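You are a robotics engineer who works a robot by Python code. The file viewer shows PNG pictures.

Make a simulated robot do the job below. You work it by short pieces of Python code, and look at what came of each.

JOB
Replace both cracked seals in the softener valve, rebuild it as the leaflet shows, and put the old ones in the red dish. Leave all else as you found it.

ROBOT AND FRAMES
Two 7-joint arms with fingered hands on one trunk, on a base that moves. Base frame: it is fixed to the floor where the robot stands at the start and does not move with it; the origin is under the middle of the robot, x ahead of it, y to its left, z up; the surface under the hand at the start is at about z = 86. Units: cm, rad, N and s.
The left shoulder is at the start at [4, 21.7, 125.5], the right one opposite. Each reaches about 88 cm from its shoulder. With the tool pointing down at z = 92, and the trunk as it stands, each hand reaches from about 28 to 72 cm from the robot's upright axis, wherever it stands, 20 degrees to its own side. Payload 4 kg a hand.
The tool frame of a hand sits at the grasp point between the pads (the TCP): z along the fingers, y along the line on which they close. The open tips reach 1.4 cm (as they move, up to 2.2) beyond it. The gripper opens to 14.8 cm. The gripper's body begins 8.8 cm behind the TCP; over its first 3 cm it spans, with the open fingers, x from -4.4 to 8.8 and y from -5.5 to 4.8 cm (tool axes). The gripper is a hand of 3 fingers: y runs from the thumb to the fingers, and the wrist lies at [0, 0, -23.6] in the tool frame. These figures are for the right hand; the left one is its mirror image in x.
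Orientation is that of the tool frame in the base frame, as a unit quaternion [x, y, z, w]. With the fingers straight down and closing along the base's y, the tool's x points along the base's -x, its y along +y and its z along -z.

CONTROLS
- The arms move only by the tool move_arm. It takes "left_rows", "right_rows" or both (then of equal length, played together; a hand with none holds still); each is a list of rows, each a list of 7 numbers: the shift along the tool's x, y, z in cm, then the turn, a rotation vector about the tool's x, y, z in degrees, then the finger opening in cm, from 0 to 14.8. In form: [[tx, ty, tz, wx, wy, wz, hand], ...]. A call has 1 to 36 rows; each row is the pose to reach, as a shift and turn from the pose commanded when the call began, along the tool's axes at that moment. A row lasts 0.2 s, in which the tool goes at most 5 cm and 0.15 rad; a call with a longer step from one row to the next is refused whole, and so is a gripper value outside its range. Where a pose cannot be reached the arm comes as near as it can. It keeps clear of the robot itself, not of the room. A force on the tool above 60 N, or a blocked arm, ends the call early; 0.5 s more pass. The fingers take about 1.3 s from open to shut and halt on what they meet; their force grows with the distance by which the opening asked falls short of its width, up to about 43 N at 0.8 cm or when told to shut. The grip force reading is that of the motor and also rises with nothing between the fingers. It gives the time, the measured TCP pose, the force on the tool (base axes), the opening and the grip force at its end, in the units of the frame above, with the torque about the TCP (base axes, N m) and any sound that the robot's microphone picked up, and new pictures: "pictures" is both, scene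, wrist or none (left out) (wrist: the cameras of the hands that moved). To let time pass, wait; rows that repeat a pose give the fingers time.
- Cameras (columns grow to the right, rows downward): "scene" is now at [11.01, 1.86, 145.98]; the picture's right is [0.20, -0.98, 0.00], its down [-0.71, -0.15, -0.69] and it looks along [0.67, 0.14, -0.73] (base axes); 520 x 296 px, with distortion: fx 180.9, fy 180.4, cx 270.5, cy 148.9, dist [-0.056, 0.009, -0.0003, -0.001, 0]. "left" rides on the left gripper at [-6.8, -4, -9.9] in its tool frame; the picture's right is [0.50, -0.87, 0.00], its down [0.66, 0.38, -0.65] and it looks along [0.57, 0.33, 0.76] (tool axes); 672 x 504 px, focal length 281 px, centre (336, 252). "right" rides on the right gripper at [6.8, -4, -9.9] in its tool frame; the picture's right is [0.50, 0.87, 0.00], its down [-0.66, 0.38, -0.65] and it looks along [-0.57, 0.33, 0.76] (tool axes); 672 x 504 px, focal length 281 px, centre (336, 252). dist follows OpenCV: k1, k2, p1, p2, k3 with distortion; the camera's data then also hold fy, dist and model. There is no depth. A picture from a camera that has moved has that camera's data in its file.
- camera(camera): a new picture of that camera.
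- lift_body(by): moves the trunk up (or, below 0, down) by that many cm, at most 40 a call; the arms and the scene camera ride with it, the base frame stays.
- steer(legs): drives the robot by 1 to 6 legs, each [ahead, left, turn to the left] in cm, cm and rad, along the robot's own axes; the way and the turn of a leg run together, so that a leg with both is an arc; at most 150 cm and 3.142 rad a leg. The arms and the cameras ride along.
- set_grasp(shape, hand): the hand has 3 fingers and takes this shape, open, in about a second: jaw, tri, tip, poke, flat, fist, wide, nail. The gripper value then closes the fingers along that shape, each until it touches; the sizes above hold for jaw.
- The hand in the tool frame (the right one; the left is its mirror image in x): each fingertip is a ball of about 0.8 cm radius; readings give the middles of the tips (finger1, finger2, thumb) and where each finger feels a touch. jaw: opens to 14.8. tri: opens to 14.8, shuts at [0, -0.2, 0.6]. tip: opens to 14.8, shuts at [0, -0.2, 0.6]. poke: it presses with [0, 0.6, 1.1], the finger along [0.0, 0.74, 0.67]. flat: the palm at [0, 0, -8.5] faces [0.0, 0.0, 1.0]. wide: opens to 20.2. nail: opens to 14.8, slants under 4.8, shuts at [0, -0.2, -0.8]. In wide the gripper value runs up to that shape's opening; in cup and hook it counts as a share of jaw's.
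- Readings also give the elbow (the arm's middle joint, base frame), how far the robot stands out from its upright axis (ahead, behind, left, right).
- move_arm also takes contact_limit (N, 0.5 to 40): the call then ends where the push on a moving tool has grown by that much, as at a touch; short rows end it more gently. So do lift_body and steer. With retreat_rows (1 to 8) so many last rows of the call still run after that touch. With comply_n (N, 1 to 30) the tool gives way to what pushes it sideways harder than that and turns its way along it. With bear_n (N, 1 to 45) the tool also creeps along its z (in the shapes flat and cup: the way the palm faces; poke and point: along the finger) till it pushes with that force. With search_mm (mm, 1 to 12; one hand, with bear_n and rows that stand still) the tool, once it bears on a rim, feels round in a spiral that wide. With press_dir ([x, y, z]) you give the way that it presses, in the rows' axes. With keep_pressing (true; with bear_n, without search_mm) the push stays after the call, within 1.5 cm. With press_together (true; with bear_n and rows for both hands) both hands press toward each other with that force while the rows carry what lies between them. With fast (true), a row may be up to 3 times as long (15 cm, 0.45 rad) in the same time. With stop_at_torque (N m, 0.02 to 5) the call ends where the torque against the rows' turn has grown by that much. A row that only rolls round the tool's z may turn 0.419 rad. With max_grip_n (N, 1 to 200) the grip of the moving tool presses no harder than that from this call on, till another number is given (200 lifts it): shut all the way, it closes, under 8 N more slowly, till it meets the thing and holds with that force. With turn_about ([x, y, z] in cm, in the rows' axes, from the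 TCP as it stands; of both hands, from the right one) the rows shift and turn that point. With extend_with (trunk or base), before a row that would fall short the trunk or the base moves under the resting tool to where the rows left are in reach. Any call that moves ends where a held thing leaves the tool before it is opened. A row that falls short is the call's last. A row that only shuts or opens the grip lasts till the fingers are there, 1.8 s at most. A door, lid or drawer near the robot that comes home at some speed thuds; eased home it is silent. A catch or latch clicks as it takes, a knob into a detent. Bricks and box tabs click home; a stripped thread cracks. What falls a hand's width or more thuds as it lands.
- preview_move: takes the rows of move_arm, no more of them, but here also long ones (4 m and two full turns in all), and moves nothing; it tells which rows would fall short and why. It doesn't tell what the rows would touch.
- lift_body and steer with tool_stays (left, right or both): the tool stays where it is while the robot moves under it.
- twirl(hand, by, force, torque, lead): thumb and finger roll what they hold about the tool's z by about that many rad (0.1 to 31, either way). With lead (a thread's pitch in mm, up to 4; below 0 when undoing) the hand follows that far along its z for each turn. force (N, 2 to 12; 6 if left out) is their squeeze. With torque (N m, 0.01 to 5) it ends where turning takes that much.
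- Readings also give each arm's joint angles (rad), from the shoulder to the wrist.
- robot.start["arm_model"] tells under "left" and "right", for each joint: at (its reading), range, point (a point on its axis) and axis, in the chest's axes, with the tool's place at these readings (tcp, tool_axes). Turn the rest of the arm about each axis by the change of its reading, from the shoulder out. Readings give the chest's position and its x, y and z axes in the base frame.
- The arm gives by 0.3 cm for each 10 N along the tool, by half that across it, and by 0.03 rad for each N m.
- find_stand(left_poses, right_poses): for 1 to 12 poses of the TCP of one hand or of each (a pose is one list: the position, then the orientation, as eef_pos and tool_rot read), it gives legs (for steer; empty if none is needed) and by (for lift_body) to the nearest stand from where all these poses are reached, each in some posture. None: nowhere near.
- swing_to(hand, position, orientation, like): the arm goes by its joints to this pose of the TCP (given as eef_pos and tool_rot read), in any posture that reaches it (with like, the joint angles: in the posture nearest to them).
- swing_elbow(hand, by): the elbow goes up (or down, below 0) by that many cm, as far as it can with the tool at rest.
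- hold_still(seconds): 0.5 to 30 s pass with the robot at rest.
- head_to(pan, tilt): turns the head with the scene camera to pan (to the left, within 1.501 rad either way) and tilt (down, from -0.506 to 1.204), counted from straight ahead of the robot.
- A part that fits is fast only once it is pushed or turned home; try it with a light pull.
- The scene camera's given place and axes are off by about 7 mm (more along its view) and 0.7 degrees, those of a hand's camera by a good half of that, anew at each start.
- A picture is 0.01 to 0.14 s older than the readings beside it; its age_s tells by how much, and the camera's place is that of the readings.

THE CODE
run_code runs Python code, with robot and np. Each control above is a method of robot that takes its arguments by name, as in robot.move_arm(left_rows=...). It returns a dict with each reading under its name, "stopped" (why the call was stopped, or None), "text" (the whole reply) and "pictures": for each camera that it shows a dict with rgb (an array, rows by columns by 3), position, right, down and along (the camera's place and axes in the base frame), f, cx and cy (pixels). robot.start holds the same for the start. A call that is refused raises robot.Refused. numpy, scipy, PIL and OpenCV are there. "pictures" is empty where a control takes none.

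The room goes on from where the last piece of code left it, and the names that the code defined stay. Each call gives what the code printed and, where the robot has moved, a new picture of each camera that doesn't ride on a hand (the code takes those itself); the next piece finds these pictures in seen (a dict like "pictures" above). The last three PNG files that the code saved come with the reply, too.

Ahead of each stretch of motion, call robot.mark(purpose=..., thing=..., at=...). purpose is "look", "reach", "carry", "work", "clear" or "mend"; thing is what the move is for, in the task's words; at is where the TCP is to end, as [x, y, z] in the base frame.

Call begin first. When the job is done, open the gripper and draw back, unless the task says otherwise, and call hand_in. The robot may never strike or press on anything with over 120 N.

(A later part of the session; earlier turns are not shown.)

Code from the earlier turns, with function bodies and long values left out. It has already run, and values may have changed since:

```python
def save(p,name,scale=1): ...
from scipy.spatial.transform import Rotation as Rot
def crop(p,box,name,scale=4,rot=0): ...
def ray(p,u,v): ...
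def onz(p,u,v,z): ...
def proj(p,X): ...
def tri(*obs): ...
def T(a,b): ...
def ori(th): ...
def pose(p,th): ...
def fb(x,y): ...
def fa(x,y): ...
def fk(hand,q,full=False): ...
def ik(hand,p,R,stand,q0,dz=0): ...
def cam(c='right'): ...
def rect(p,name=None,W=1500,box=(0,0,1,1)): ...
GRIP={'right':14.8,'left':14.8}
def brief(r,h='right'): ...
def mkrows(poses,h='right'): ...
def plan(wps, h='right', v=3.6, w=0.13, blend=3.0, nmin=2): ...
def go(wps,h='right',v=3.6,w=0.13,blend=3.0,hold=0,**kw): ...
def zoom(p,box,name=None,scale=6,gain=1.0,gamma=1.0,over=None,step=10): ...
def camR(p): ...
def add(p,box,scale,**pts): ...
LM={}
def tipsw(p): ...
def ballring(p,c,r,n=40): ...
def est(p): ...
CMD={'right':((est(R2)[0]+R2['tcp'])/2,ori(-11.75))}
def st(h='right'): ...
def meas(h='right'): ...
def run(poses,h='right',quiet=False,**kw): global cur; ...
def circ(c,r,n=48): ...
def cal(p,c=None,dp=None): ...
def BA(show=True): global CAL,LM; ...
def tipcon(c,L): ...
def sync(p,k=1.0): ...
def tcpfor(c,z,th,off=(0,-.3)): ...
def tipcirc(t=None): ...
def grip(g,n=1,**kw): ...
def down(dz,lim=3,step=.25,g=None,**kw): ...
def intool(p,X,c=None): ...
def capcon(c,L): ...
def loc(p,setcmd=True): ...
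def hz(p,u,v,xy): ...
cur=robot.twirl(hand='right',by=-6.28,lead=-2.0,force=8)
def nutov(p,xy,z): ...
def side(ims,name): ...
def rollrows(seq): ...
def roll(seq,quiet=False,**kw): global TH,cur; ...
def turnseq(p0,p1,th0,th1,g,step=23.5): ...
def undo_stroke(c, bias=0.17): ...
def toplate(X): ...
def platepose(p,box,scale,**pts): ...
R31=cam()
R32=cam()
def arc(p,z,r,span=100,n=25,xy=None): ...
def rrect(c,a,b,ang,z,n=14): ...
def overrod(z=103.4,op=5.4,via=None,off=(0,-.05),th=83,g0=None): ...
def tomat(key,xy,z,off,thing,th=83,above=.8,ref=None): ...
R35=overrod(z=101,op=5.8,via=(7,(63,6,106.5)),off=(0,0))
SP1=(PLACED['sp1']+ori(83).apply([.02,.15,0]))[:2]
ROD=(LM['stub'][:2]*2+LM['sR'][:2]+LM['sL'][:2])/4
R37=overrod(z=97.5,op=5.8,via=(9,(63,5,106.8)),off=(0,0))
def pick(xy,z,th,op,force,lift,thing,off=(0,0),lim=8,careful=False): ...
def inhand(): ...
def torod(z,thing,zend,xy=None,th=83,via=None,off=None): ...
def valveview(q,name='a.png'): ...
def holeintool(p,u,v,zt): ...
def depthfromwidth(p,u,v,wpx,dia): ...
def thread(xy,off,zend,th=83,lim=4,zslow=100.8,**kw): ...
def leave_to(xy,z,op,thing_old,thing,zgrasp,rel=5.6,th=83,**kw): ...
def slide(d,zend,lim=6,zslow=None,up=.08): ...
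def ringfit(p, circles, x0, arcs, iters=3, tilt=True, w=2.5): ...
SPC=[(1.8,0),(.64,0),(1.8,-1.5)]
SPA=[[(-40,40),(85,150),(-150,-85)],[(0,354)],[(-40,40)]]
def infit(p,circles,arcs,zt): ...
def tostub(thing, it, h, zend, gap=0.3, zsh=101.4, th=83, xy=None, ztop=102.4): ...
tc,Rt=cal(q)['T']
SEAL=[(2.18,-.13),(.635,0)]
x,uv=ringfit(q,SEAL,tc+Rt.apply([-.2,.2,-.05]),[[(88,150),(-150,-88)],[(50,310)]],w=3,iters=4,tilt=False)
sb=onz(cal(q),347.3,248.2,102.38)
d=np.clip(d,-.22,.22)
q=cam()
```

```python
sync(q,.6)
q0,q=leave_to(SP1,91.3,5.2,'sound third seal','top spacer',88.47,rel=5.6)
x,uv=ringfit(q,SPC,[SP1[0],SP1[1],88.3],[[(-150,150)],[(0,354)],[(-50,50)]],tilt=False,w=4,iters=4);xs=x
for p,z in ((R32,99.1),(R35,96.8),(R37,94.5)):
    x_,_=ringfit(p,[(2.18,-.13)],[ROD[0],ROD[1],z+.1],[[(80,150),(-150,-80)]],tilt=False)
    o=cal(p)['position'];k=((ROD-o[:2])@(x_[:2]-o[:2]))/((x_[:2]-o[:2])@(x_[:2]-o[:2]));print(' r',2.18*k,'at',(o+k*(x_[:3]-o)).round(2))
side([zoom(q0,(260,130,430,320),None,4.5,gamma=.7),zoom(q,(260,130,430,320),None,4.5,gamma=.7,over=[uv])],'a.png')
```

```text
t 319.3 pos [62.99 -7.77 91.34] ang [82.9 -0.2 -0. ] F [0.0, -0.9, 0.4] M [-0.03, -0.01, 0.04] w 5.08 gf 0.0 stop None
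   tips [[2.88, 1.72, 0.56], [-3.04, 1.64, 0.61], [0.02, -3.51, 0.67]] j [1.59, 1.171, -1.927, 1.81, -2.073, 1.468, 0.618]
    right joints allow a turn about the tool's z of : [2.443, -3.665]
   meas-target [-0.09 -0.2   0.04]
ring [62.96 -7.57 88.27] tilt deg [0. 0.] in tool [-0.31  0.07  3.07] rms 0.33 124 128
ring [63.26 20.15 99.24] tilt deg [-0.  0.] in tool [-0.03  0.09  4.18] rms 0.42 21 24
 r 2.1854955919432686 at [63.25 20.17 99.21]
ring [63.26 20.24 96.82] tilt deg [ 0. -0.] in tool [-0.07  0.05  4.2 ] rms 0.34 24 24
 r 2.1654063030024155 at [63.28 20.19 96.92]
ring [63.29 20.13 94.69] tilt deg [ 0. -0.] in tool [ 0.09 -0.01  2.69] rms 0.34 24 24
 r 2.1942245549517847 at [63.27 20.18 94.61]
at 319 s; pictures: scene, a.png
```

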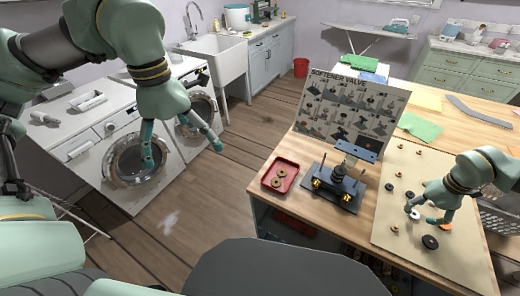

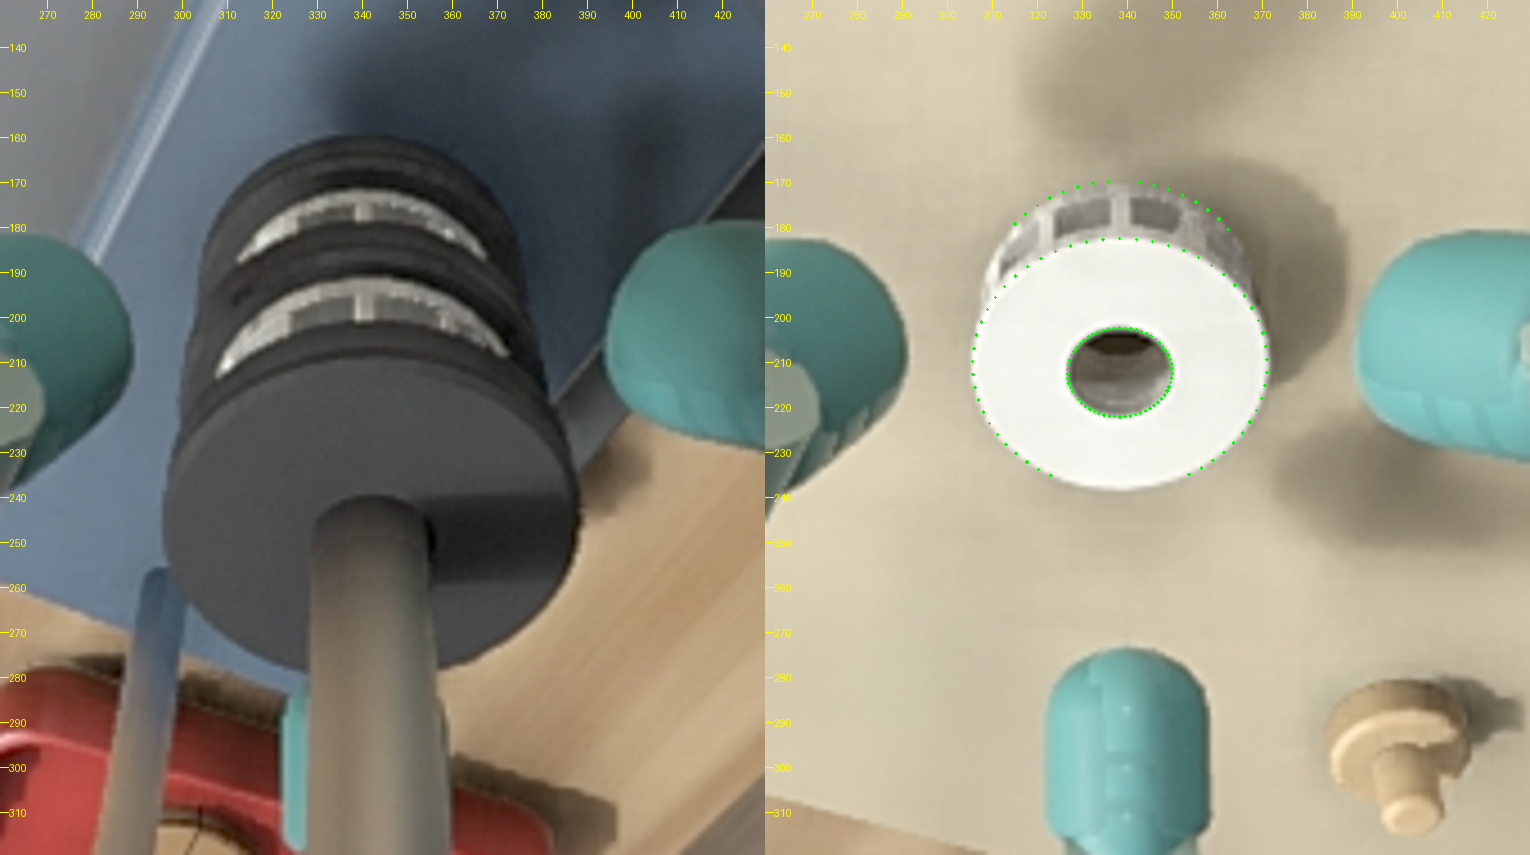

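```python
pa,_=pick(xs[:2],88.5,83,5.0,10,0,'top spacer')
x,uv,it=infit(pa,SPC,SPA,.15)
q=tostub('top spacer',it,1.5,98.3,gap=.25,zsh=101.3)
valveview(q)
```

```text
t 321.6 pos [63.04 -7.45 88.65] ang [82.9 -0.2 -0. ] F [0.1, 0.2, -0.1] M [-0.01, 0.01, 0.02] w 3.02 gf 9.9 stop None
   tips [[1.96, 1.22, 0.58], [-2.02, 1.21, 0.66], [0.04, -2.19, 0.58]] j [1.517, 1.145, -1.922, 1.778, -2.082, 1.396, 0.654]
    left_mean force : [0.19, 0.0, 0.08]
    right_mean force : [-0.14, -0.2, 0.29]
    right_touch : [[1.5, 1.06, 0.61], [-1.46, 1.03, 0.55], [-0.02, -1.66, 0.62]]
    right joints allow a turn about the tool's z of : [2.443, -3.665]
   meas-target [0.08 0.12 0.15]
circ (array([-0.027,  0.093,  0.607]), 2.284)
ring [62.8  -7.23 88.31] tilt deg [1.2 1. ] in tool [-0.17  0.19  0.22] rms 0.24 110 110
t 326.7 pos [ 63.49  20.34 103.27] ang [82.9 -0.1 -0.1] F [0.2, 0.5, -0.4] M [-0.03, 0.02, 0.01] w 3.0 gf 10.1 stop None
   tips [[1.96, 1.22, 0.58], [-1.97, 1.23, 0.63], [0.02, -2.13, 0.4]] j [1.754, 0.529, -1.773, 1.676, -1.963, 1.738, 0.979]
    right_touch : [[1.52, 1.0, 0.64], [-1.56, 1.03, 0.48], [-0.04, -1.53, 0.55]]
    right joints allow a turn about the tool's z of : [2.443, -4.014]
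   meas-target [ 0.05  0.35 -0.  ]
at 327 s; pictures: scene, a.png
```

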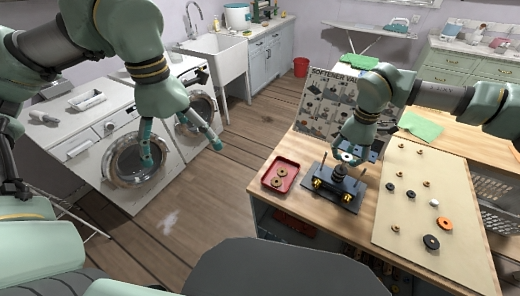

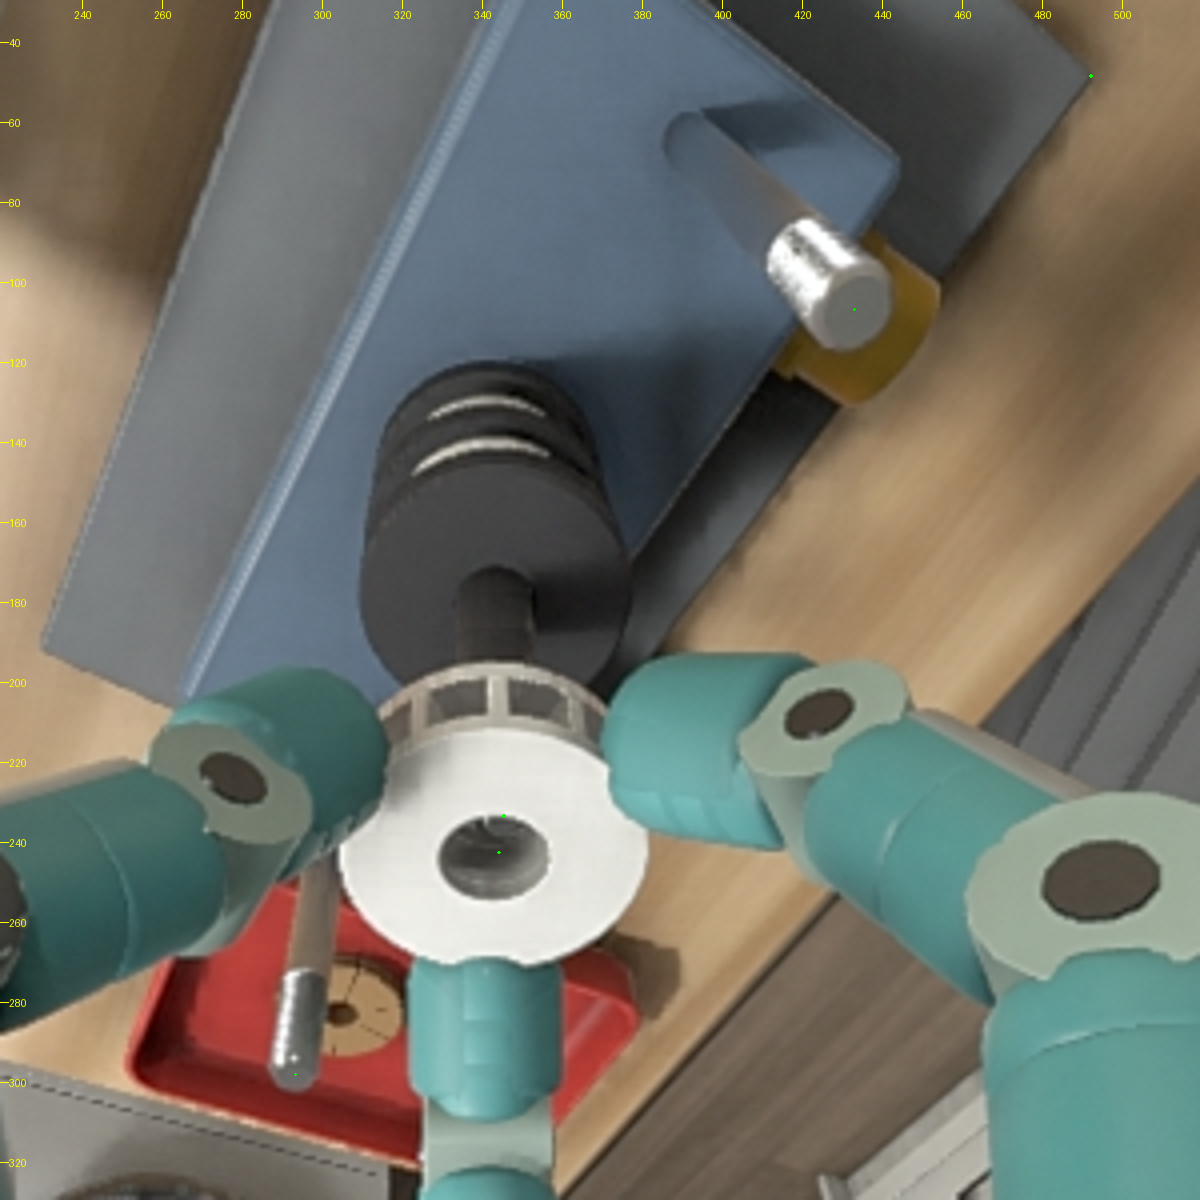

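```python
add(q,(220,30),4,sR=(853,309),sL=(294,1074),bFR=(1091,76))
loc(q)
x,uv,it=infit(q,SPC,SPA,.2)
bot=x[:3]+Rot.from_rotvec([x[3],x[4],0]).apply([0,0,-1.0]);d=ROD-bot[:2];print(bot,d)
d=np.clip(d,-.25,.25)
slide(d,97.9,up=0,lim=5,zslow=102.2)
q=cam();print(est(q)[0],tipcirc());zoom(q,(240,120,440,400),'a.png',4,gamma=.7)
```

```text
loc [ 63.51  20.16 103.28] [ 8.296e+01 -8.000e-02 -5.000e-02] res [ 0.1 -0.1  0.1  0.1 -0.1 -0.1]
ring [ 63.34  20.33 103.08] tilt deg [1.4 0.2] in tool [-0.15  0.19  0.19] rms 0.22 110 110
[ 63.34064071  20.35889454 102.082684  ] [-0.07073561 -0.17781937]
t 328.4 pos [ 63.36  20.03 102.91] ang [82.9 -0.1 -0.1] F [0.2, -0.5, 1.5] M [0.01, 0.01, 0.05] w 3.01 gf 9.7 stop stopped in row 6 (right hand): the force on the tool changed by as much as was asked; the commanded pose now lies on the row's line, as far along as the tool got
   tips [[1.96, 1.22, 0.58], [-1.97, 1.23, 0.63], [0.03, -2.12, 0.58]] j [1.745, 0.536, -1.775, 1.682, -1.969, 1.733, 0.983]
    right_touch : [[1.48, 1.01, 0.58], [-1.47, 1.01, 0.56], [0.04, -1.59, 0.54]]
    right joints allow a turn about the tool's z of : [2.443, -4.014]
    stopped in row 6 (right hand) : the force on the tool changed by as much as was asked; the commanded pose now lies on the row's line, as far along as the tool got
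   meas-target [-0.08  0.05  5.01]
[ 63.31080247  19.95491163 102.91773118] (array([-0.008,  0.129,  0.597]), 2.25)
at 328 s; pictures: scene, a.png
```

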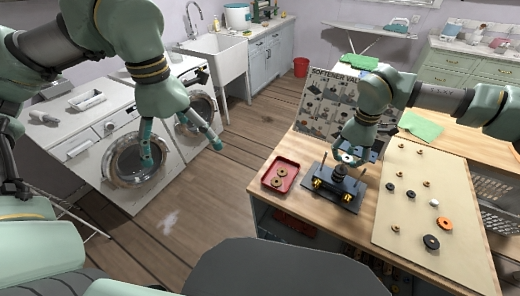

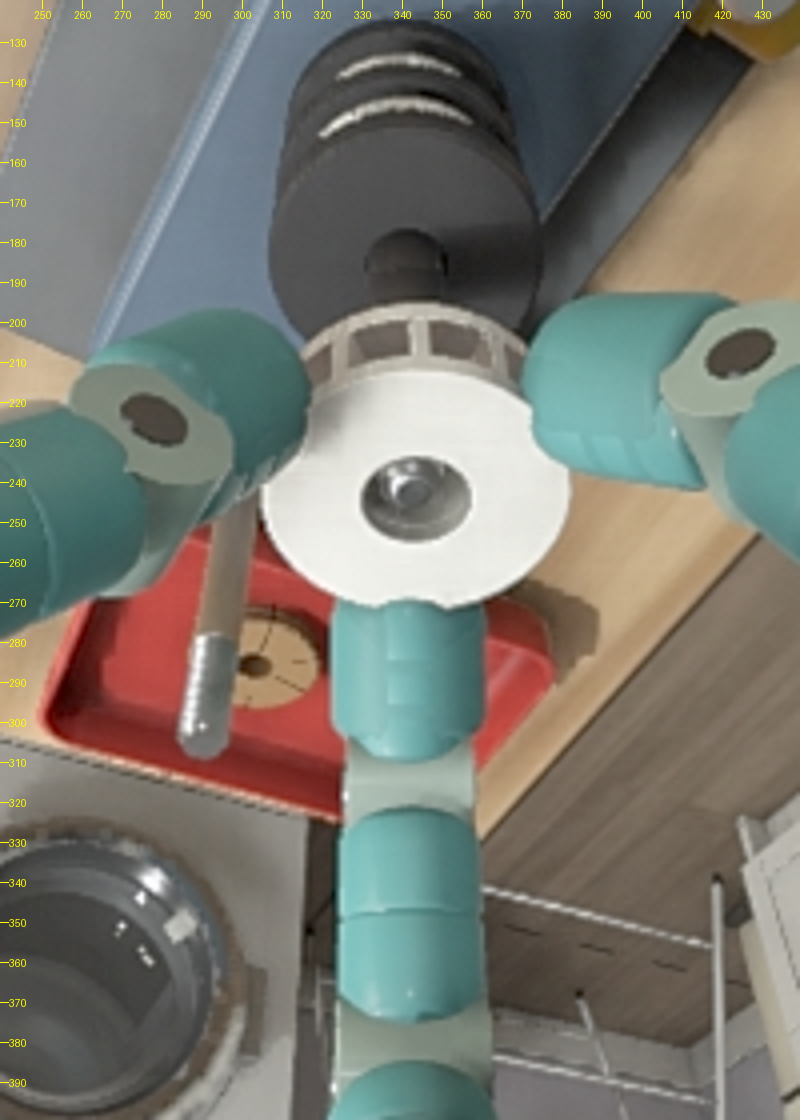

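```python
def feel(n=4,mm=3,rows=3):
    p,R=st();return run([(p,R,GRIP['right'])]*rows,bear_n=n,search_mm=mm)
feel(4,3)
q=cam();print(est(q)[0],tipcirc());zoom(q,(240,120,440,400),'a.png',4,gamma=.7)
```

```text
t 338.0 pos [63.41 20.16 98.16] ang [82.9  0.4 -0.4] F [0.0, 0.5, 0.3] M [0.01, 0.02, -0.01] w 2.7 gf 9.7 stop stopped in row 3 (right hand): it sank and bears again, or is held from two sides; the commanded pose is now the measured one
   tips [[1.77, 0.81, 0.55], [-1.75, 0.91, 0.51], [-0.03, -1.67, 0.54]] j [1.655, 0.524, -1.792, 1.663, -2.012, 1.665, 1.014]
    left_mean force : [0.01, -0.08, -0.04]
    right_mean force : [-0.11, -0.09, 0.9]
    right_touch : [[1.57, 0.78, 0.5], [-1.63, 0.81, 0.61], [0.07, -1.58, 0.61]]
    right joints allow a turn about the tool's z of : [2.443, -4.014]
    the right tool went since the first touch : [0.05, 0.08, -4.81]
    stopped in row 3 (right hand) : it sank and bears again, or is held from two sides; the commanded pose is now the measured one
   meas-target [ 0.05  0.13 -4.75]
[63.54725215 20.01176275 97.98662628] (array([-0.009,  0.208,  0.533]), 1.878)
at 338 s; pictures: scene, a.png
```

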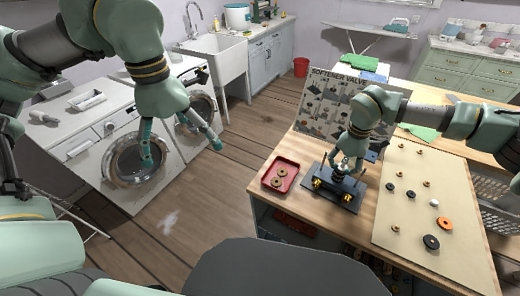

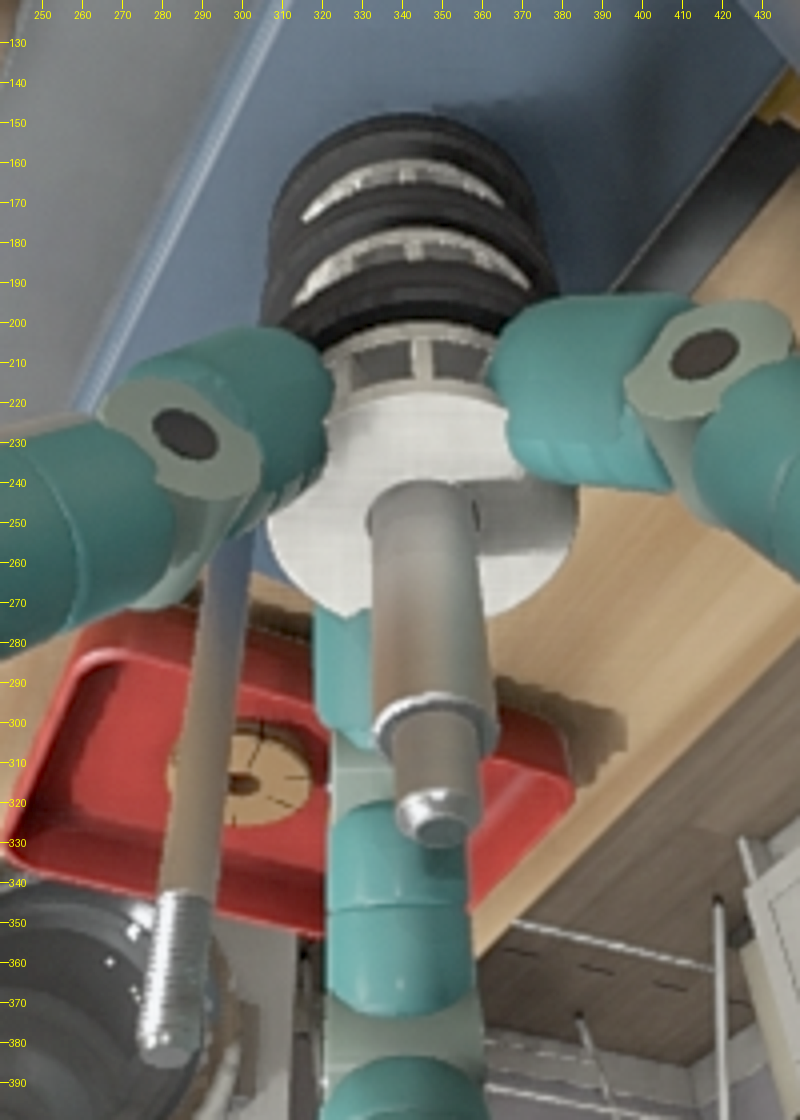

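```python
def syncall(q):
    M=Rot.concatenate([est(q)[1],Rot.from_quat(q['rot'])]).mean();CMD['right']=((est(q)[0]+q['tcp'])/2,M)
syncall(q)
def leave_to(xy,z,op,thing_old,thing,zgrasp,rel=5.6,th=83,th0=None,zup=107.5,**kw):
    p,R=st()
    robot.mark(purpose='clear',thing=thing_old,at=list(np.r_[p[:2],105.5]))
    grip(rel,quiet=True);q0=cam()
    t=np.r_[xy[:2],z]
    robot.mark(purpose='reach',thing=thing,at=list(np.r_[xy[:2],zgrasp]))
    th0=th if th0 is None else th0
    go([(np.r_[p[:2],zup],th0,rel),((t[0]*.5+p[0]*.5,min(6,t[1]+6),106.5),(th+th0)/2,op),(t+[0,0,5],th,op),(t,th,op)],blend=3.5,v=3.8,hold=1,**kw)
    q=cam();sync(q);return q0,q
q0,q=leave_to(LM['nB'],91.4,5.8,'top spacer','second new seal',88.7,rel=5.3)
x,uv=ringfit(q,[(2.18,-.13)],[LM['nB'][0],LM['nB'][1],88.6],[[(70,290)]],tilt=False,w=4,iters=4);xs=x
side([zoom(q0,(260,130,430,320),None,4.5,gamma=.7),zoom(q,(260,130,430,320),None,4.5,gamma=.7,over=[uv])],'a.png')
```

```text
t 343.9 pos [ 55.15 -11.94  91.25] ang [82.9  0.1  0.2] F [-0.1, -1.0, -0.3] M [0.0, -0.02, -0.02] w 5.78 gf 0.0 stop None
   tips [[3.17, 1.85, 0.54], [-3.18, 1.73, 0.62], [0.05, -3.73, 0.59]] j [1.651, 1.401, -2.014, 2.07, -2.166, 1.471, 0.66]
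    right joints allow a turn about the tool's z of : [2.269, -3.665]
   meas-target [ 0.03 -0.03 -0.15]
ring [ 55.13 -12.07  88.7 ] tilt deg [0. 0.] in tool [-0.04  0.09  2.49] rms 0.1 37 37
at 344 s; pictures: scene, a.png
```

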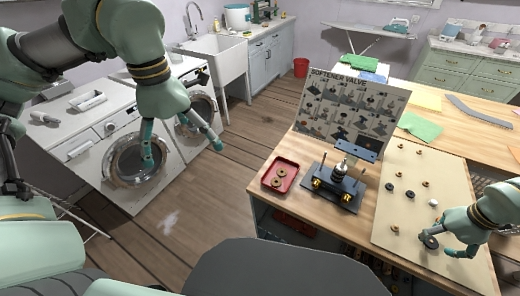

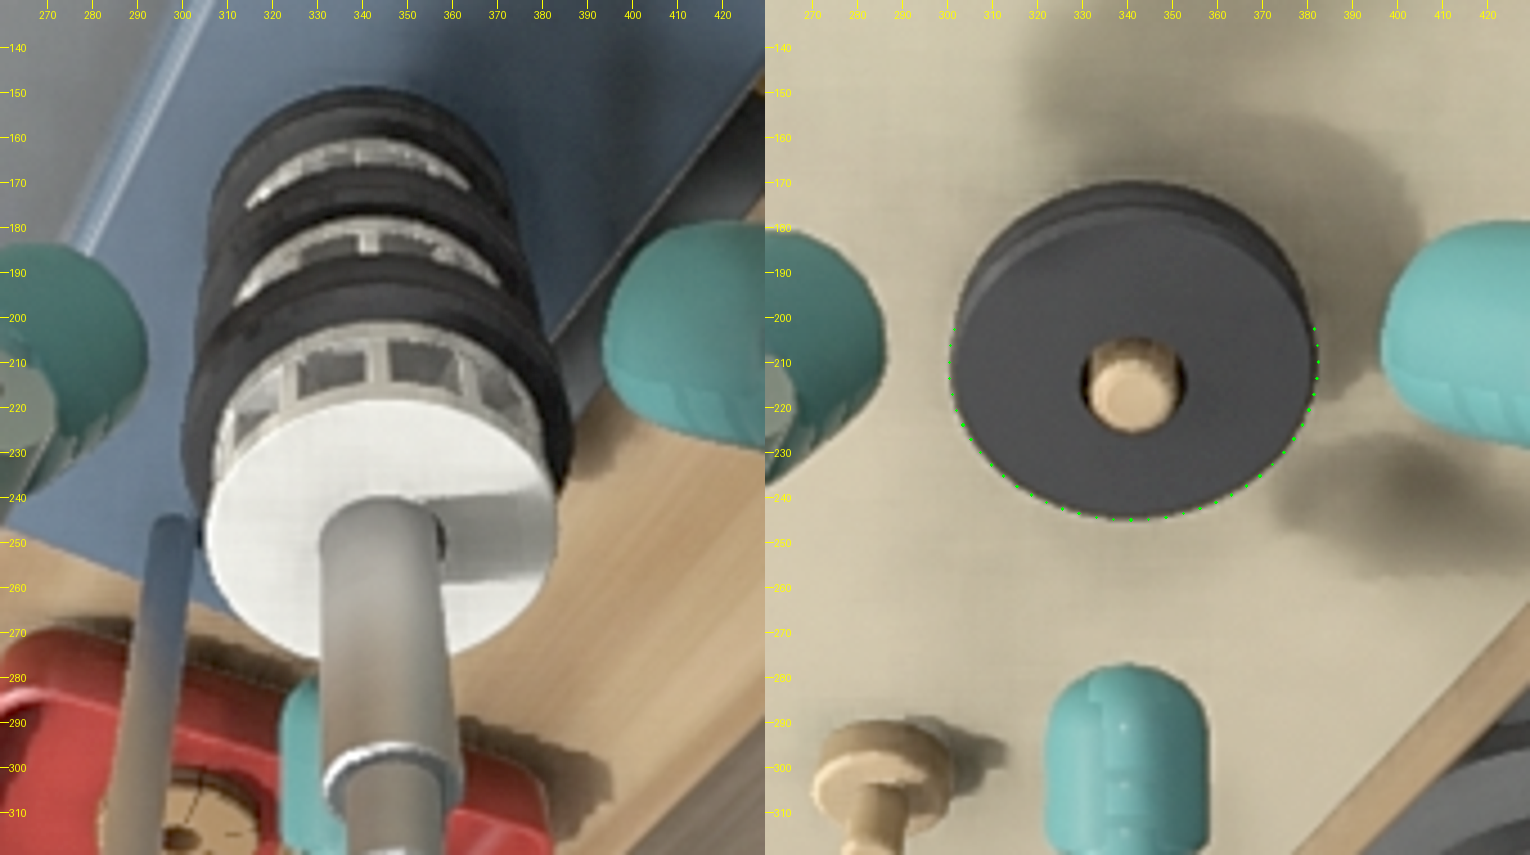

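```python
pa,pb=pick((xs[:2]+LM['nB'][:2])/2,88.78,83,5.6,10,1.8,'second new seal')
assert not cur['stopped']
tc,Rt=cal(pb)['T']
x,uv=ringfit(pb,[(2.18,-.13)],tc+Rt.apply([-.1,.1,.1]),[[(88,150),(-150,-88)]],tilt=False,w=4,iters=4)
tcx=tipcirc()[0];it=np.array([tcx[0]-.17,tcx[1]+.08,.15]);print(it)
q=tostub('second new seal',it,.8,99.2,gap=.25,zsh=101.3)
valveview(q)
```

```text
t 346.4 pos [ 55.09 -11.93  88.86] ang [82.9  0.1  0.2] F [-0.3, -0.3, 0.4] M [0.01, -0.04, -0.01] w 3.84 gf 6.7 stop None
   tips [[2.4, 1.48, 0.61], [-2.34, 1.32, 0.56], [0.01, -2.7, 0.59]] j [1.585, 1.381, -2.025, 2.047, -2.178, 1.391, 0.705]
    left_mean force : [-0.03, -0.12, -0.21]
    right_mean force : [-0.07, -0.03, 0.1]
    right_touch : [[1.98, 1.17, 0.66], [-1.78, 1.17, 0.5], [0.01, -2.09, 0.6]]
    right joints allow a turn about the tool's z of : [2.269, -3.665]
   meas-target [-0.04  0.06  0.08]
circ (array([0.076, 0.035, 0.587]), 2.736)
t 347.9 pos [ 54.9  -11.81  90.84] ang [82.9 -0.   0.2] F [-0.3, -0.4, 0.1] M [0.01, -0.01, 0.01] w 3.88 gf 7.1 stop None
   tips [[2.4, 1.48, 0.61], [-2.38, 1.24, 0.5], [0.01, -2.7, 0.59]] j [1.625, 1.398, -2.004, 2.073, -2.175, 1.459, 0.675]
    right_touch : [[1.89, 1.19, 0.62], [-1.8, 1.09, 0.56], [-0.02, -2.09, 0.58]]
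    right joints allow a turn about the tool's z of : [2.269, -3.665]
   meas-target [-0.23  0.18  0.26]
circ (array([0.077, 0.035, 0.567]), 2.736)
ring [ 54.87 -11.74  90.55] tilt deg [0. 0.] in tool [-0.09  0.06  0.1 ] rms 0.09 22 22
[-0.093  0.115  0.15 ]
t 353.2 pos [ 63.25  20.15 102.59] ang [82.9 -0.   0.2] F [-0.1, 0.3, -0.4] M [0.02, 0.01, 0.02] w 3.83 gf 6.8 stop None
   tips [[2.47, 1.4, 0.62], [-2.26, 1.37, 0.62], [0.04, -2.57, 0.66]] j [1.756, 0.532, -1.794, 1.688, -1.951, 1.709, 0.997]
    right_touch : [[1.86, 1.11, 0.57], [-1.78, 1.09, 0.56], [-0.02, -2.08, 0.55]]
    right joints allow a turn about the tool's z of : [2.443, -4.014]
   meas-target [-0.12  0.08  0.09]
at 353 s; pictures: scene, a.png
```

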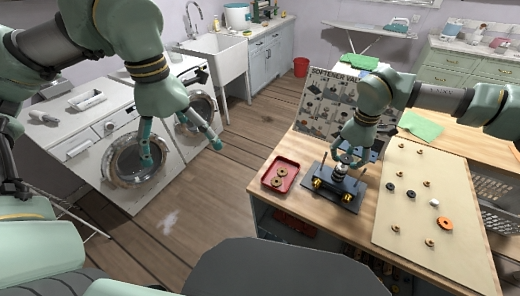

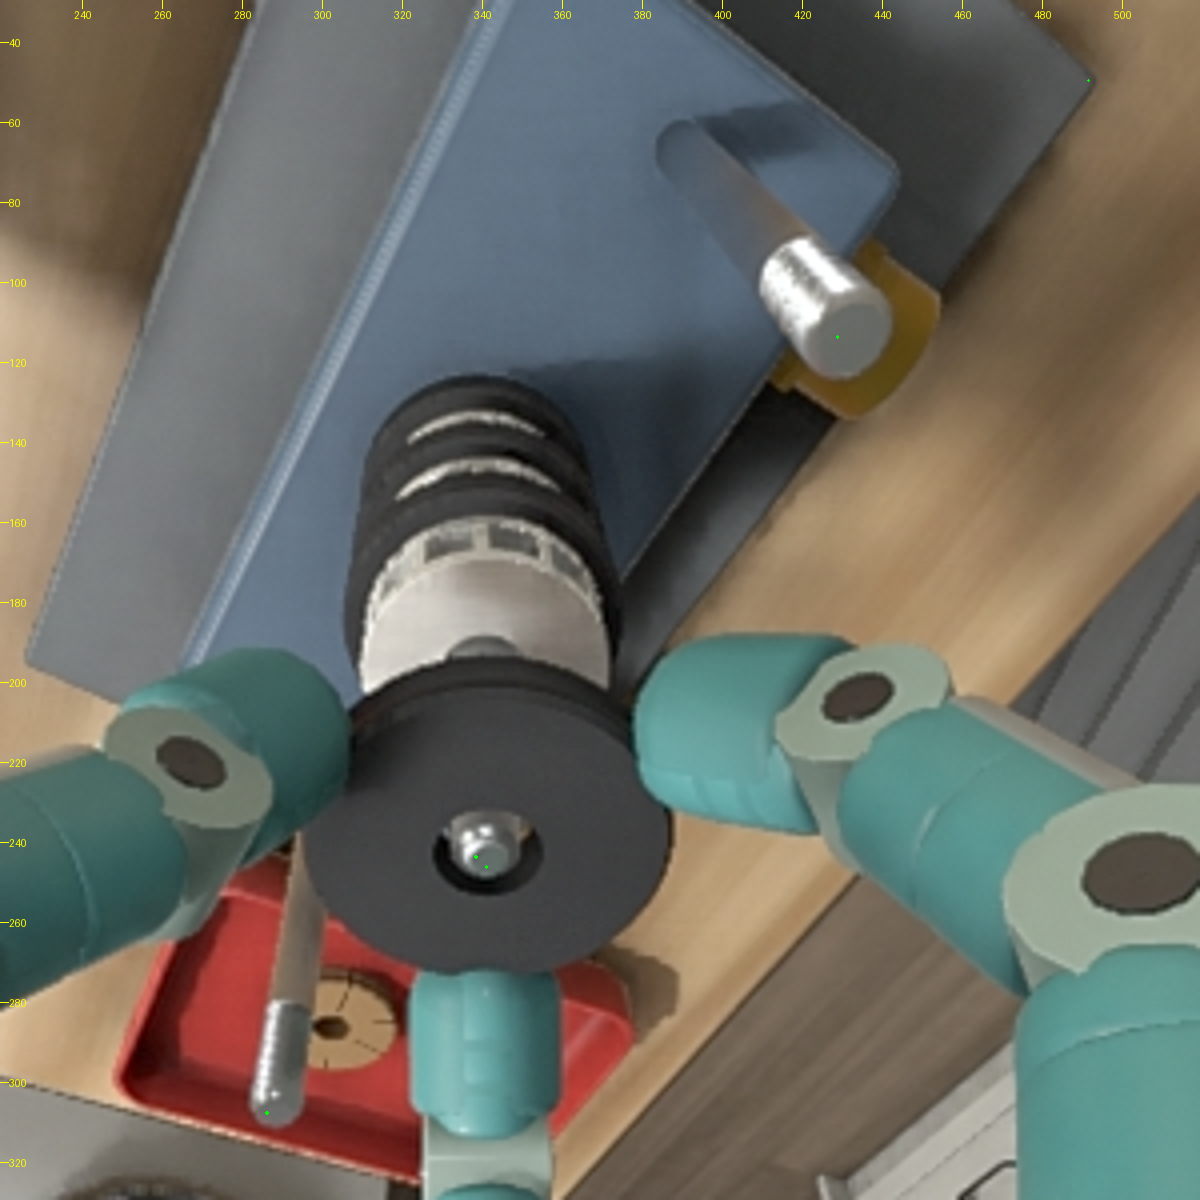

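```python
add(q,(220,30),4,sR=(849,338),sL=(277,1110),bFR=(1095,84),stub=(486,858))
loc(q)
slide((0,.03),98.6,up=-.1,lim=4,zslow=101.6)
if cur['right_eef_pos'][2]>101.3:
    q=cam();zoom(q,(240,120,440,400),'b.png',4,gamma=.7);feel(3,3)
q=cam();print(est(q)[0],tipcirc());zoom(q,(240,120,440,400),'a.png',4,gamma=.7)
```

```text
loc [ 63.35  20.01 102.58] [8.304e+01 4.000e-02 8.000e-02] res [ 0.1  0.2 -0.4  0.4 -0.2 -0.3  0.1 -0.4]
t 354.7 pos [ 63.4   20.11 102.34] ang [82.9 -0.   0.2] F [0.0, -0.7, 1.4] M [-0.01, 0.02, -0.02] w 3.83 gf 9.9 stop stopped in row 5 (right hand): the force on the tool changed by as much as was asked; the commanded pose now lies on the row's line, as far along as the tool got
   tips [[2.38, 1.3, 0.58], [-2.38, 1.22, 0.49], [0.0, -2.78, 0.56]] j [1.752, 0.531, -1.794, 1.682, -1.951, 1.705, 0.997]
    right_touch : [[1.9, 1.09, 0.6], [-1.84, 1.13, 0.54], [-0.01, -2.22, 0.65]]
    right joints allow a turn about the tool's z of : [2.443, -4.014]
    stopped in row 5 (right hand) : the force on the tool changed by as much as was asked; the commanded pose now lies on the row's line, as far along as the tool got
   meas-target [0.05 0.07 3.74]
t 363.5 pos [63.25 20.18 99.04] ang [82.9 -0.   0.2] F [0.5, -1.6, 2.1] M [-0.02, 0.0, 0.02] w 3.58 gf 9.8 stop stopped in row 3 (right hand): it sank and bears again, or is held from two sides; the commanded pose is now the measured one
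   tips [[2.11, 1.15, 0.53], [-2.1, 1.03, 0.47], [0.01, -2.27, 0.47]] j [1.689, 0.527, -1.806, 1.686, -1.99, 1.655, 1.031]
    left_mean force : [-0.06, 0.0, -0.01]
    right_mean force : [0.0, -0.54, 0.55]
    right_touch : [[1.85, 1.06, 0.54], [-1.94, 0.99, 0.42], [-0.04, -2.12, 0.53]]
    right joints allow a turn about the tool's z of : [2.443, -4.014]
    the right tool went since the first touch : [-0.07, 0.03, -3.33]
    stopped in row 3 (right hand) : it sank and bears again, or is held from two sides; the commanded pose is now the measured one
   meas-target [-0.15  0.07 -3.3 ]
[63.23047591 20.11976457 99.01685274] (array([0.034, 0.07 , 0.49 ]), 2.34)
at 363 s; pictures: scene, b.png, a.png
```

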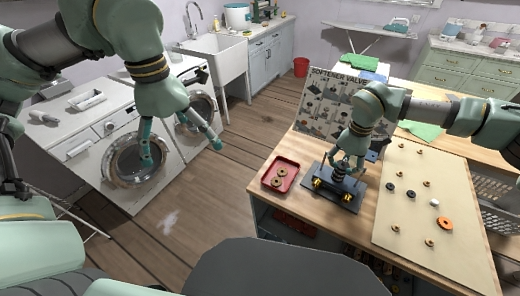

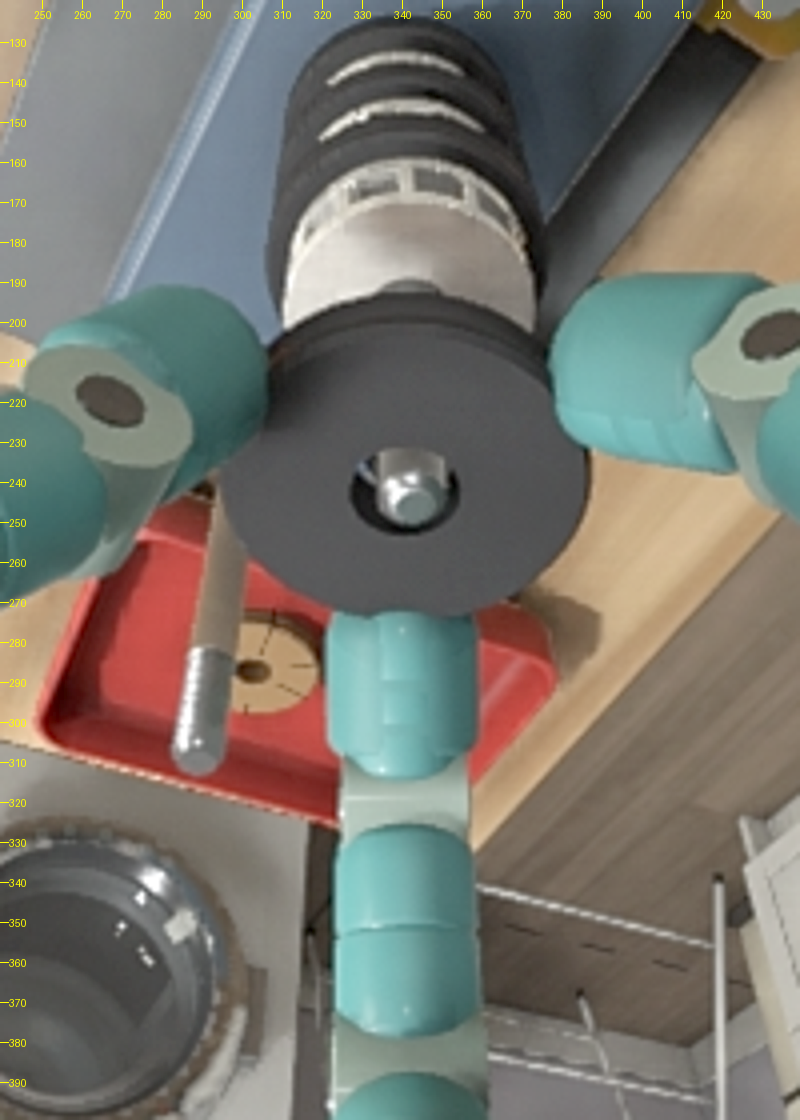

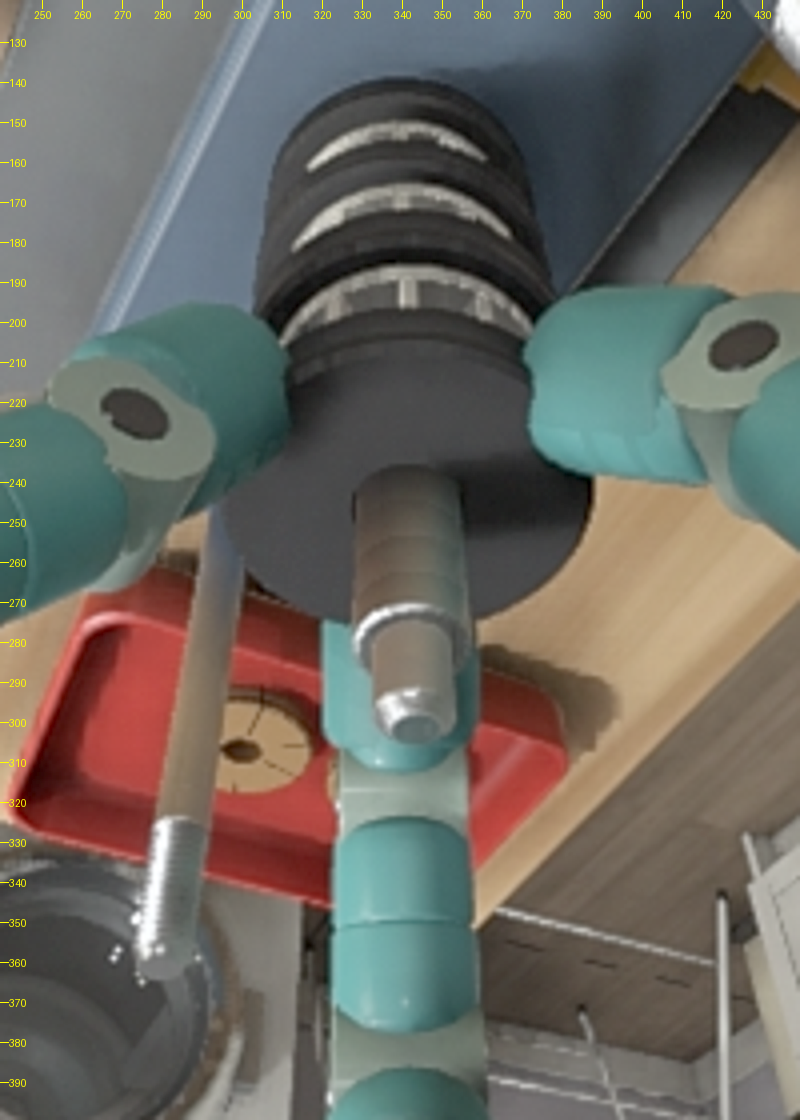

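```python
syncall(q)
pc,Rp=platepose(R31,(140,0),2.5,pFR=(886,258),pBL=(176,765),pFL=(396,832),hR=(656,237),hC=(433,579),hL=(310,770))
yawc=Rp.as_euler('ZYX',degrees=True)[0]
p,R=st()
robot.mark(purpose='clear',thing='second new seal',at=list(np.r_[p[:2],105.5]))
grip(5.6,quiet=True);q0=cam()
t=tcpfor(pc,98.6,yawc,(0,-1.3))
robot.mark(purpose='reach',thing='valve cover',at=list(tcpfor(pc,95.35,yawc,(0,-1.3))))
go([(np.r_[p[:2],106.3],83,6.0),(np.r_[t[:2],105.5],yawc,9.6),(t,yawc,10.0)],blend=3,v=3.4,hold=1)
q=cam();sync(q)
zoom(q0,(260,120,430,330),'b.png',4.5,gamma=.7)
zoom(q,(140,0,540,400),'a.png',3,step=20)
```

```text
plate at [77.1  16.64 94.85] ang [82.69 -0.14  0.09] in tool [-0.19 -1.36  0.27] res [ 0.2 -1.2 -0.2 -0.1 -0.9  0.3 -0.3  1.3  0.7 -0.   0.3 -0.3]
  sleeve foot [77.09 16.66 86.  ]
t 367.2 pos [75.91 16.73 98.81] ang [82.9 -0.   0.2] F [0.4, 0.5, 0.5] M [0.0, -0.03, 0.0] w 9.87 gf 0.1 stop None
   tips [[4.92, 2.92, 0.51], [-4.99, 2.93, 0.59], [-0.05, -5.78, 0.58]] j [1.66, 0.428, -1.854, 1.073, -1.883, 1.665, 0.506]
    right joints allow a turn about the tool's z of : [2.618, -3.491]
   meas-target [ 0.1  -0.08  0.21]
at 367 s; pictures: scene, b.png, a.png
```

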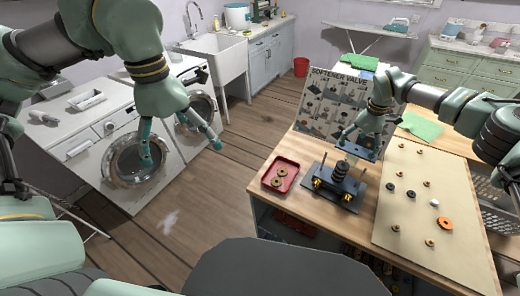

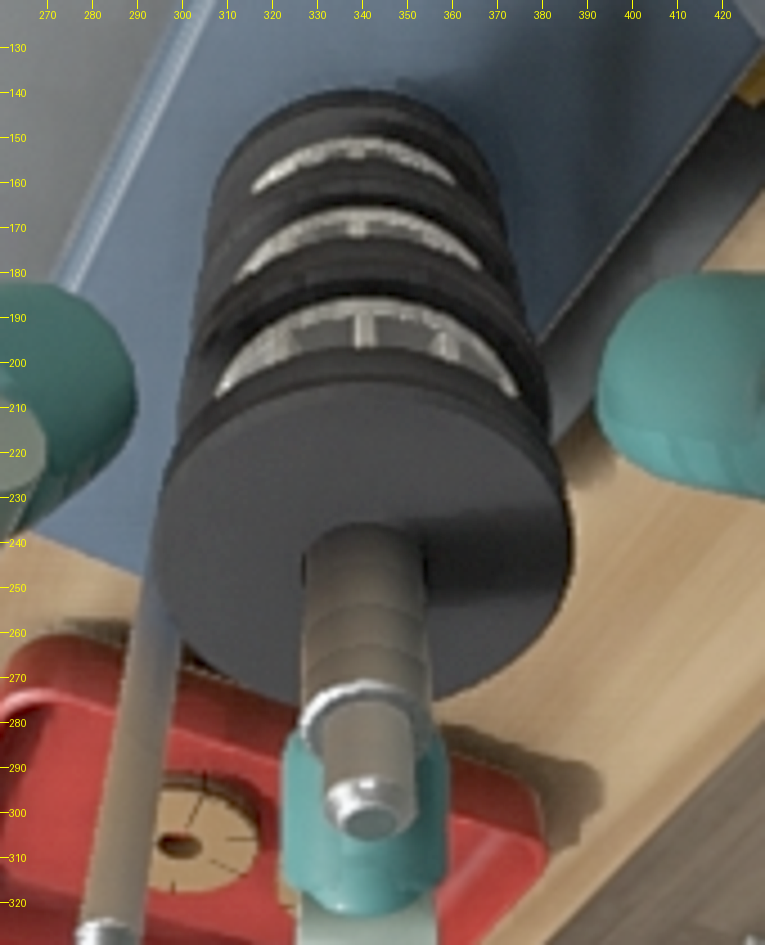

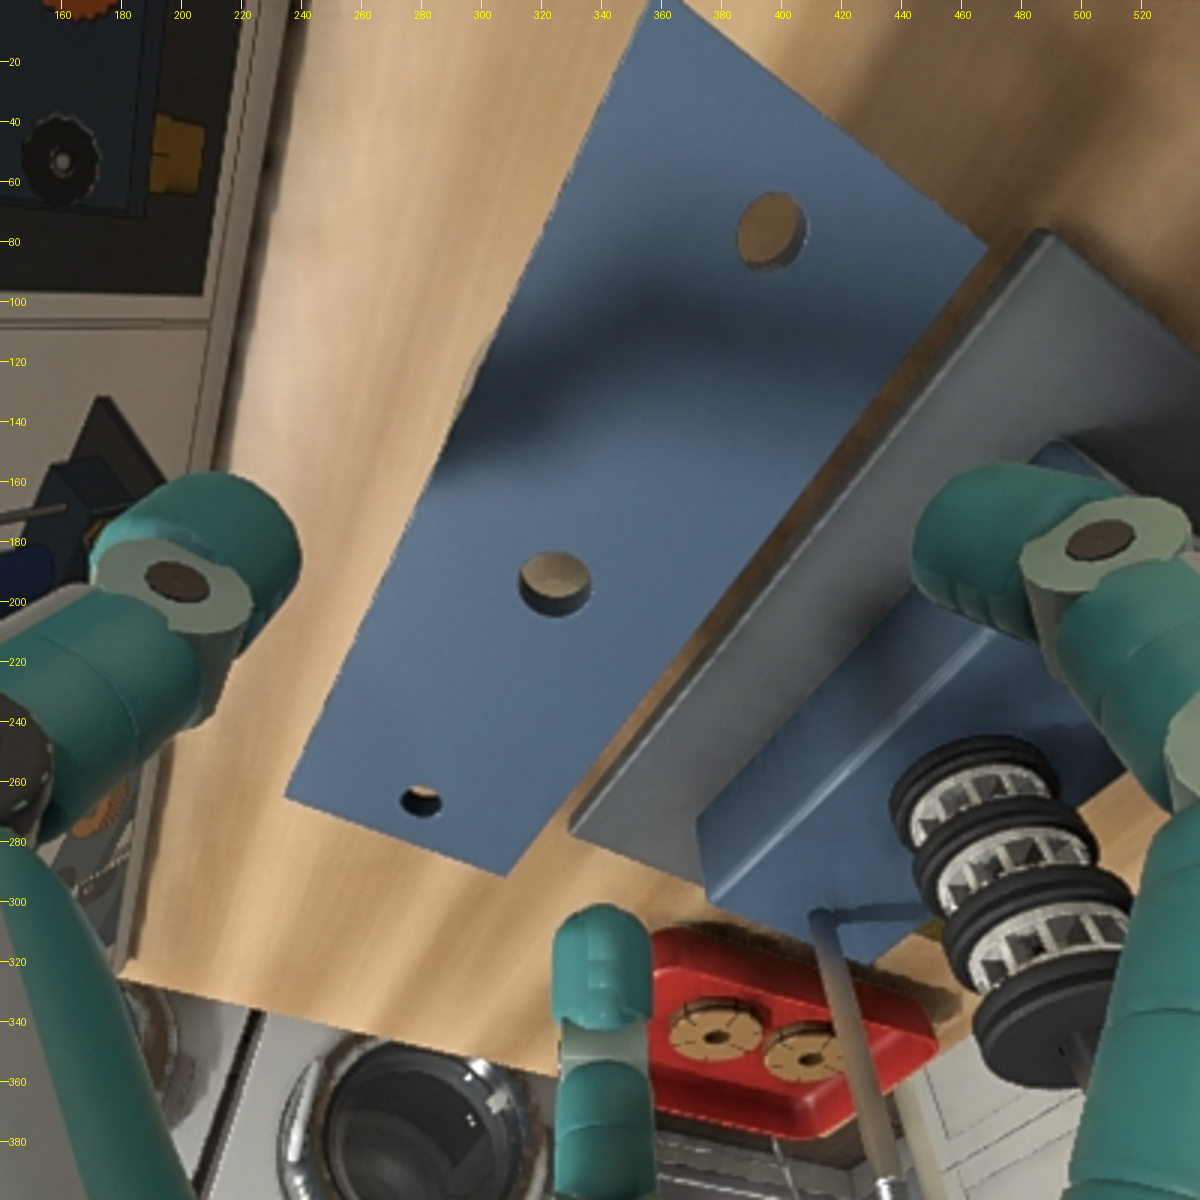

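```python
pc,Rp=platepose(q,(140,0),3,pFR=(989,246),pBL=(284,796),pFL=(505,877),hR=(771,232),hC=(555,584),hL=(421,801))
yawc=Rp.as_euler('ZYX',degrees=True)[0]
t=tcpfor(pc,pc[2]+.22,yawc,(0,-1.45))
go([(t,yawc,9.6)],v=2.0,quiet=True)
grip(0,max_grip_n=16)
qa=cam()
p,R=st()
robot.mark(purpose='carry',thing='valve cover',at=list(tcpfor(ROD,100.3,83,(0,-1.5))))
go([(p+[-.5,.2,16.5],None,0)],v=2.6)
qb=cam()
zoom(qa,(140,0,540,400),'b.png',3,step=20);zoom(qb,(140,0,540,400),'a.png',3,step=20)
```

```text
plate at [77.17 16.47 94.86] ang [82.9   0.12  0.26] in tool [-0.   -0.98  3.69] res [ 0.1 -0.  -0.4 -0.1  0.1  0.  -0.1  0.1  0.1 -0.1  0.3  0. ]
  sleeve foot [77.13 16.46 86.01]
t 370.3 pos [75.53 16.9  94.91] ang [82.9 -0.   0.2] F [0.4, -1.5, 0.7] M [-0.02, -0.02, 0.01] w 7.11 gf 8.0 stop None
   tips [[3.01, 1.81, 0.74], [-3.43, 2.04, 0.55], [-0.05, -5.21, 0.57]] j [1.595, 0.429, -1.848, 1.087, -1.901, 1.6, 0.553]
    left_mean force : [0.0, -0.28, -0.09]
    right_mean force : [-0.12, -0.15, -0.04]
    right_touch : [[2.86, 1.14, 0.7], None, [-0.05, -4.46, 0.59]]
    right joints allow a turn about the tool's z of : [2.793, -3.491]
   meas-target [-0.2   0.25 -0.17]
t 372.4 pos [ 74.89  17.17 111.58] ang [82.9 -0.   0.2] F [0.4, 1.0, -1.3] M [-0.02, 0.06, 0.0] w 6.49 gf 15.8 stop None
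   tips [[1.98, 1.44, 0.38], [-2.09, 1.36, 0.25], [0.05, -5.24, 0.52]] j [1.895, 0.415, -1.881, 1.077, -1.834, 1.89, 0.398]
    right_touch : [[2.01, 0.92, 0.45], [-2.05, 0.69, 0.34], [0.01, -4.82, 0.47]]
    right joints allow a turn about the tool's z of : [2.967, -3.316]
   meas-target [-0.34  0.32  0.  ]
at 372 s; pictures: scene, b.png, a.png
```

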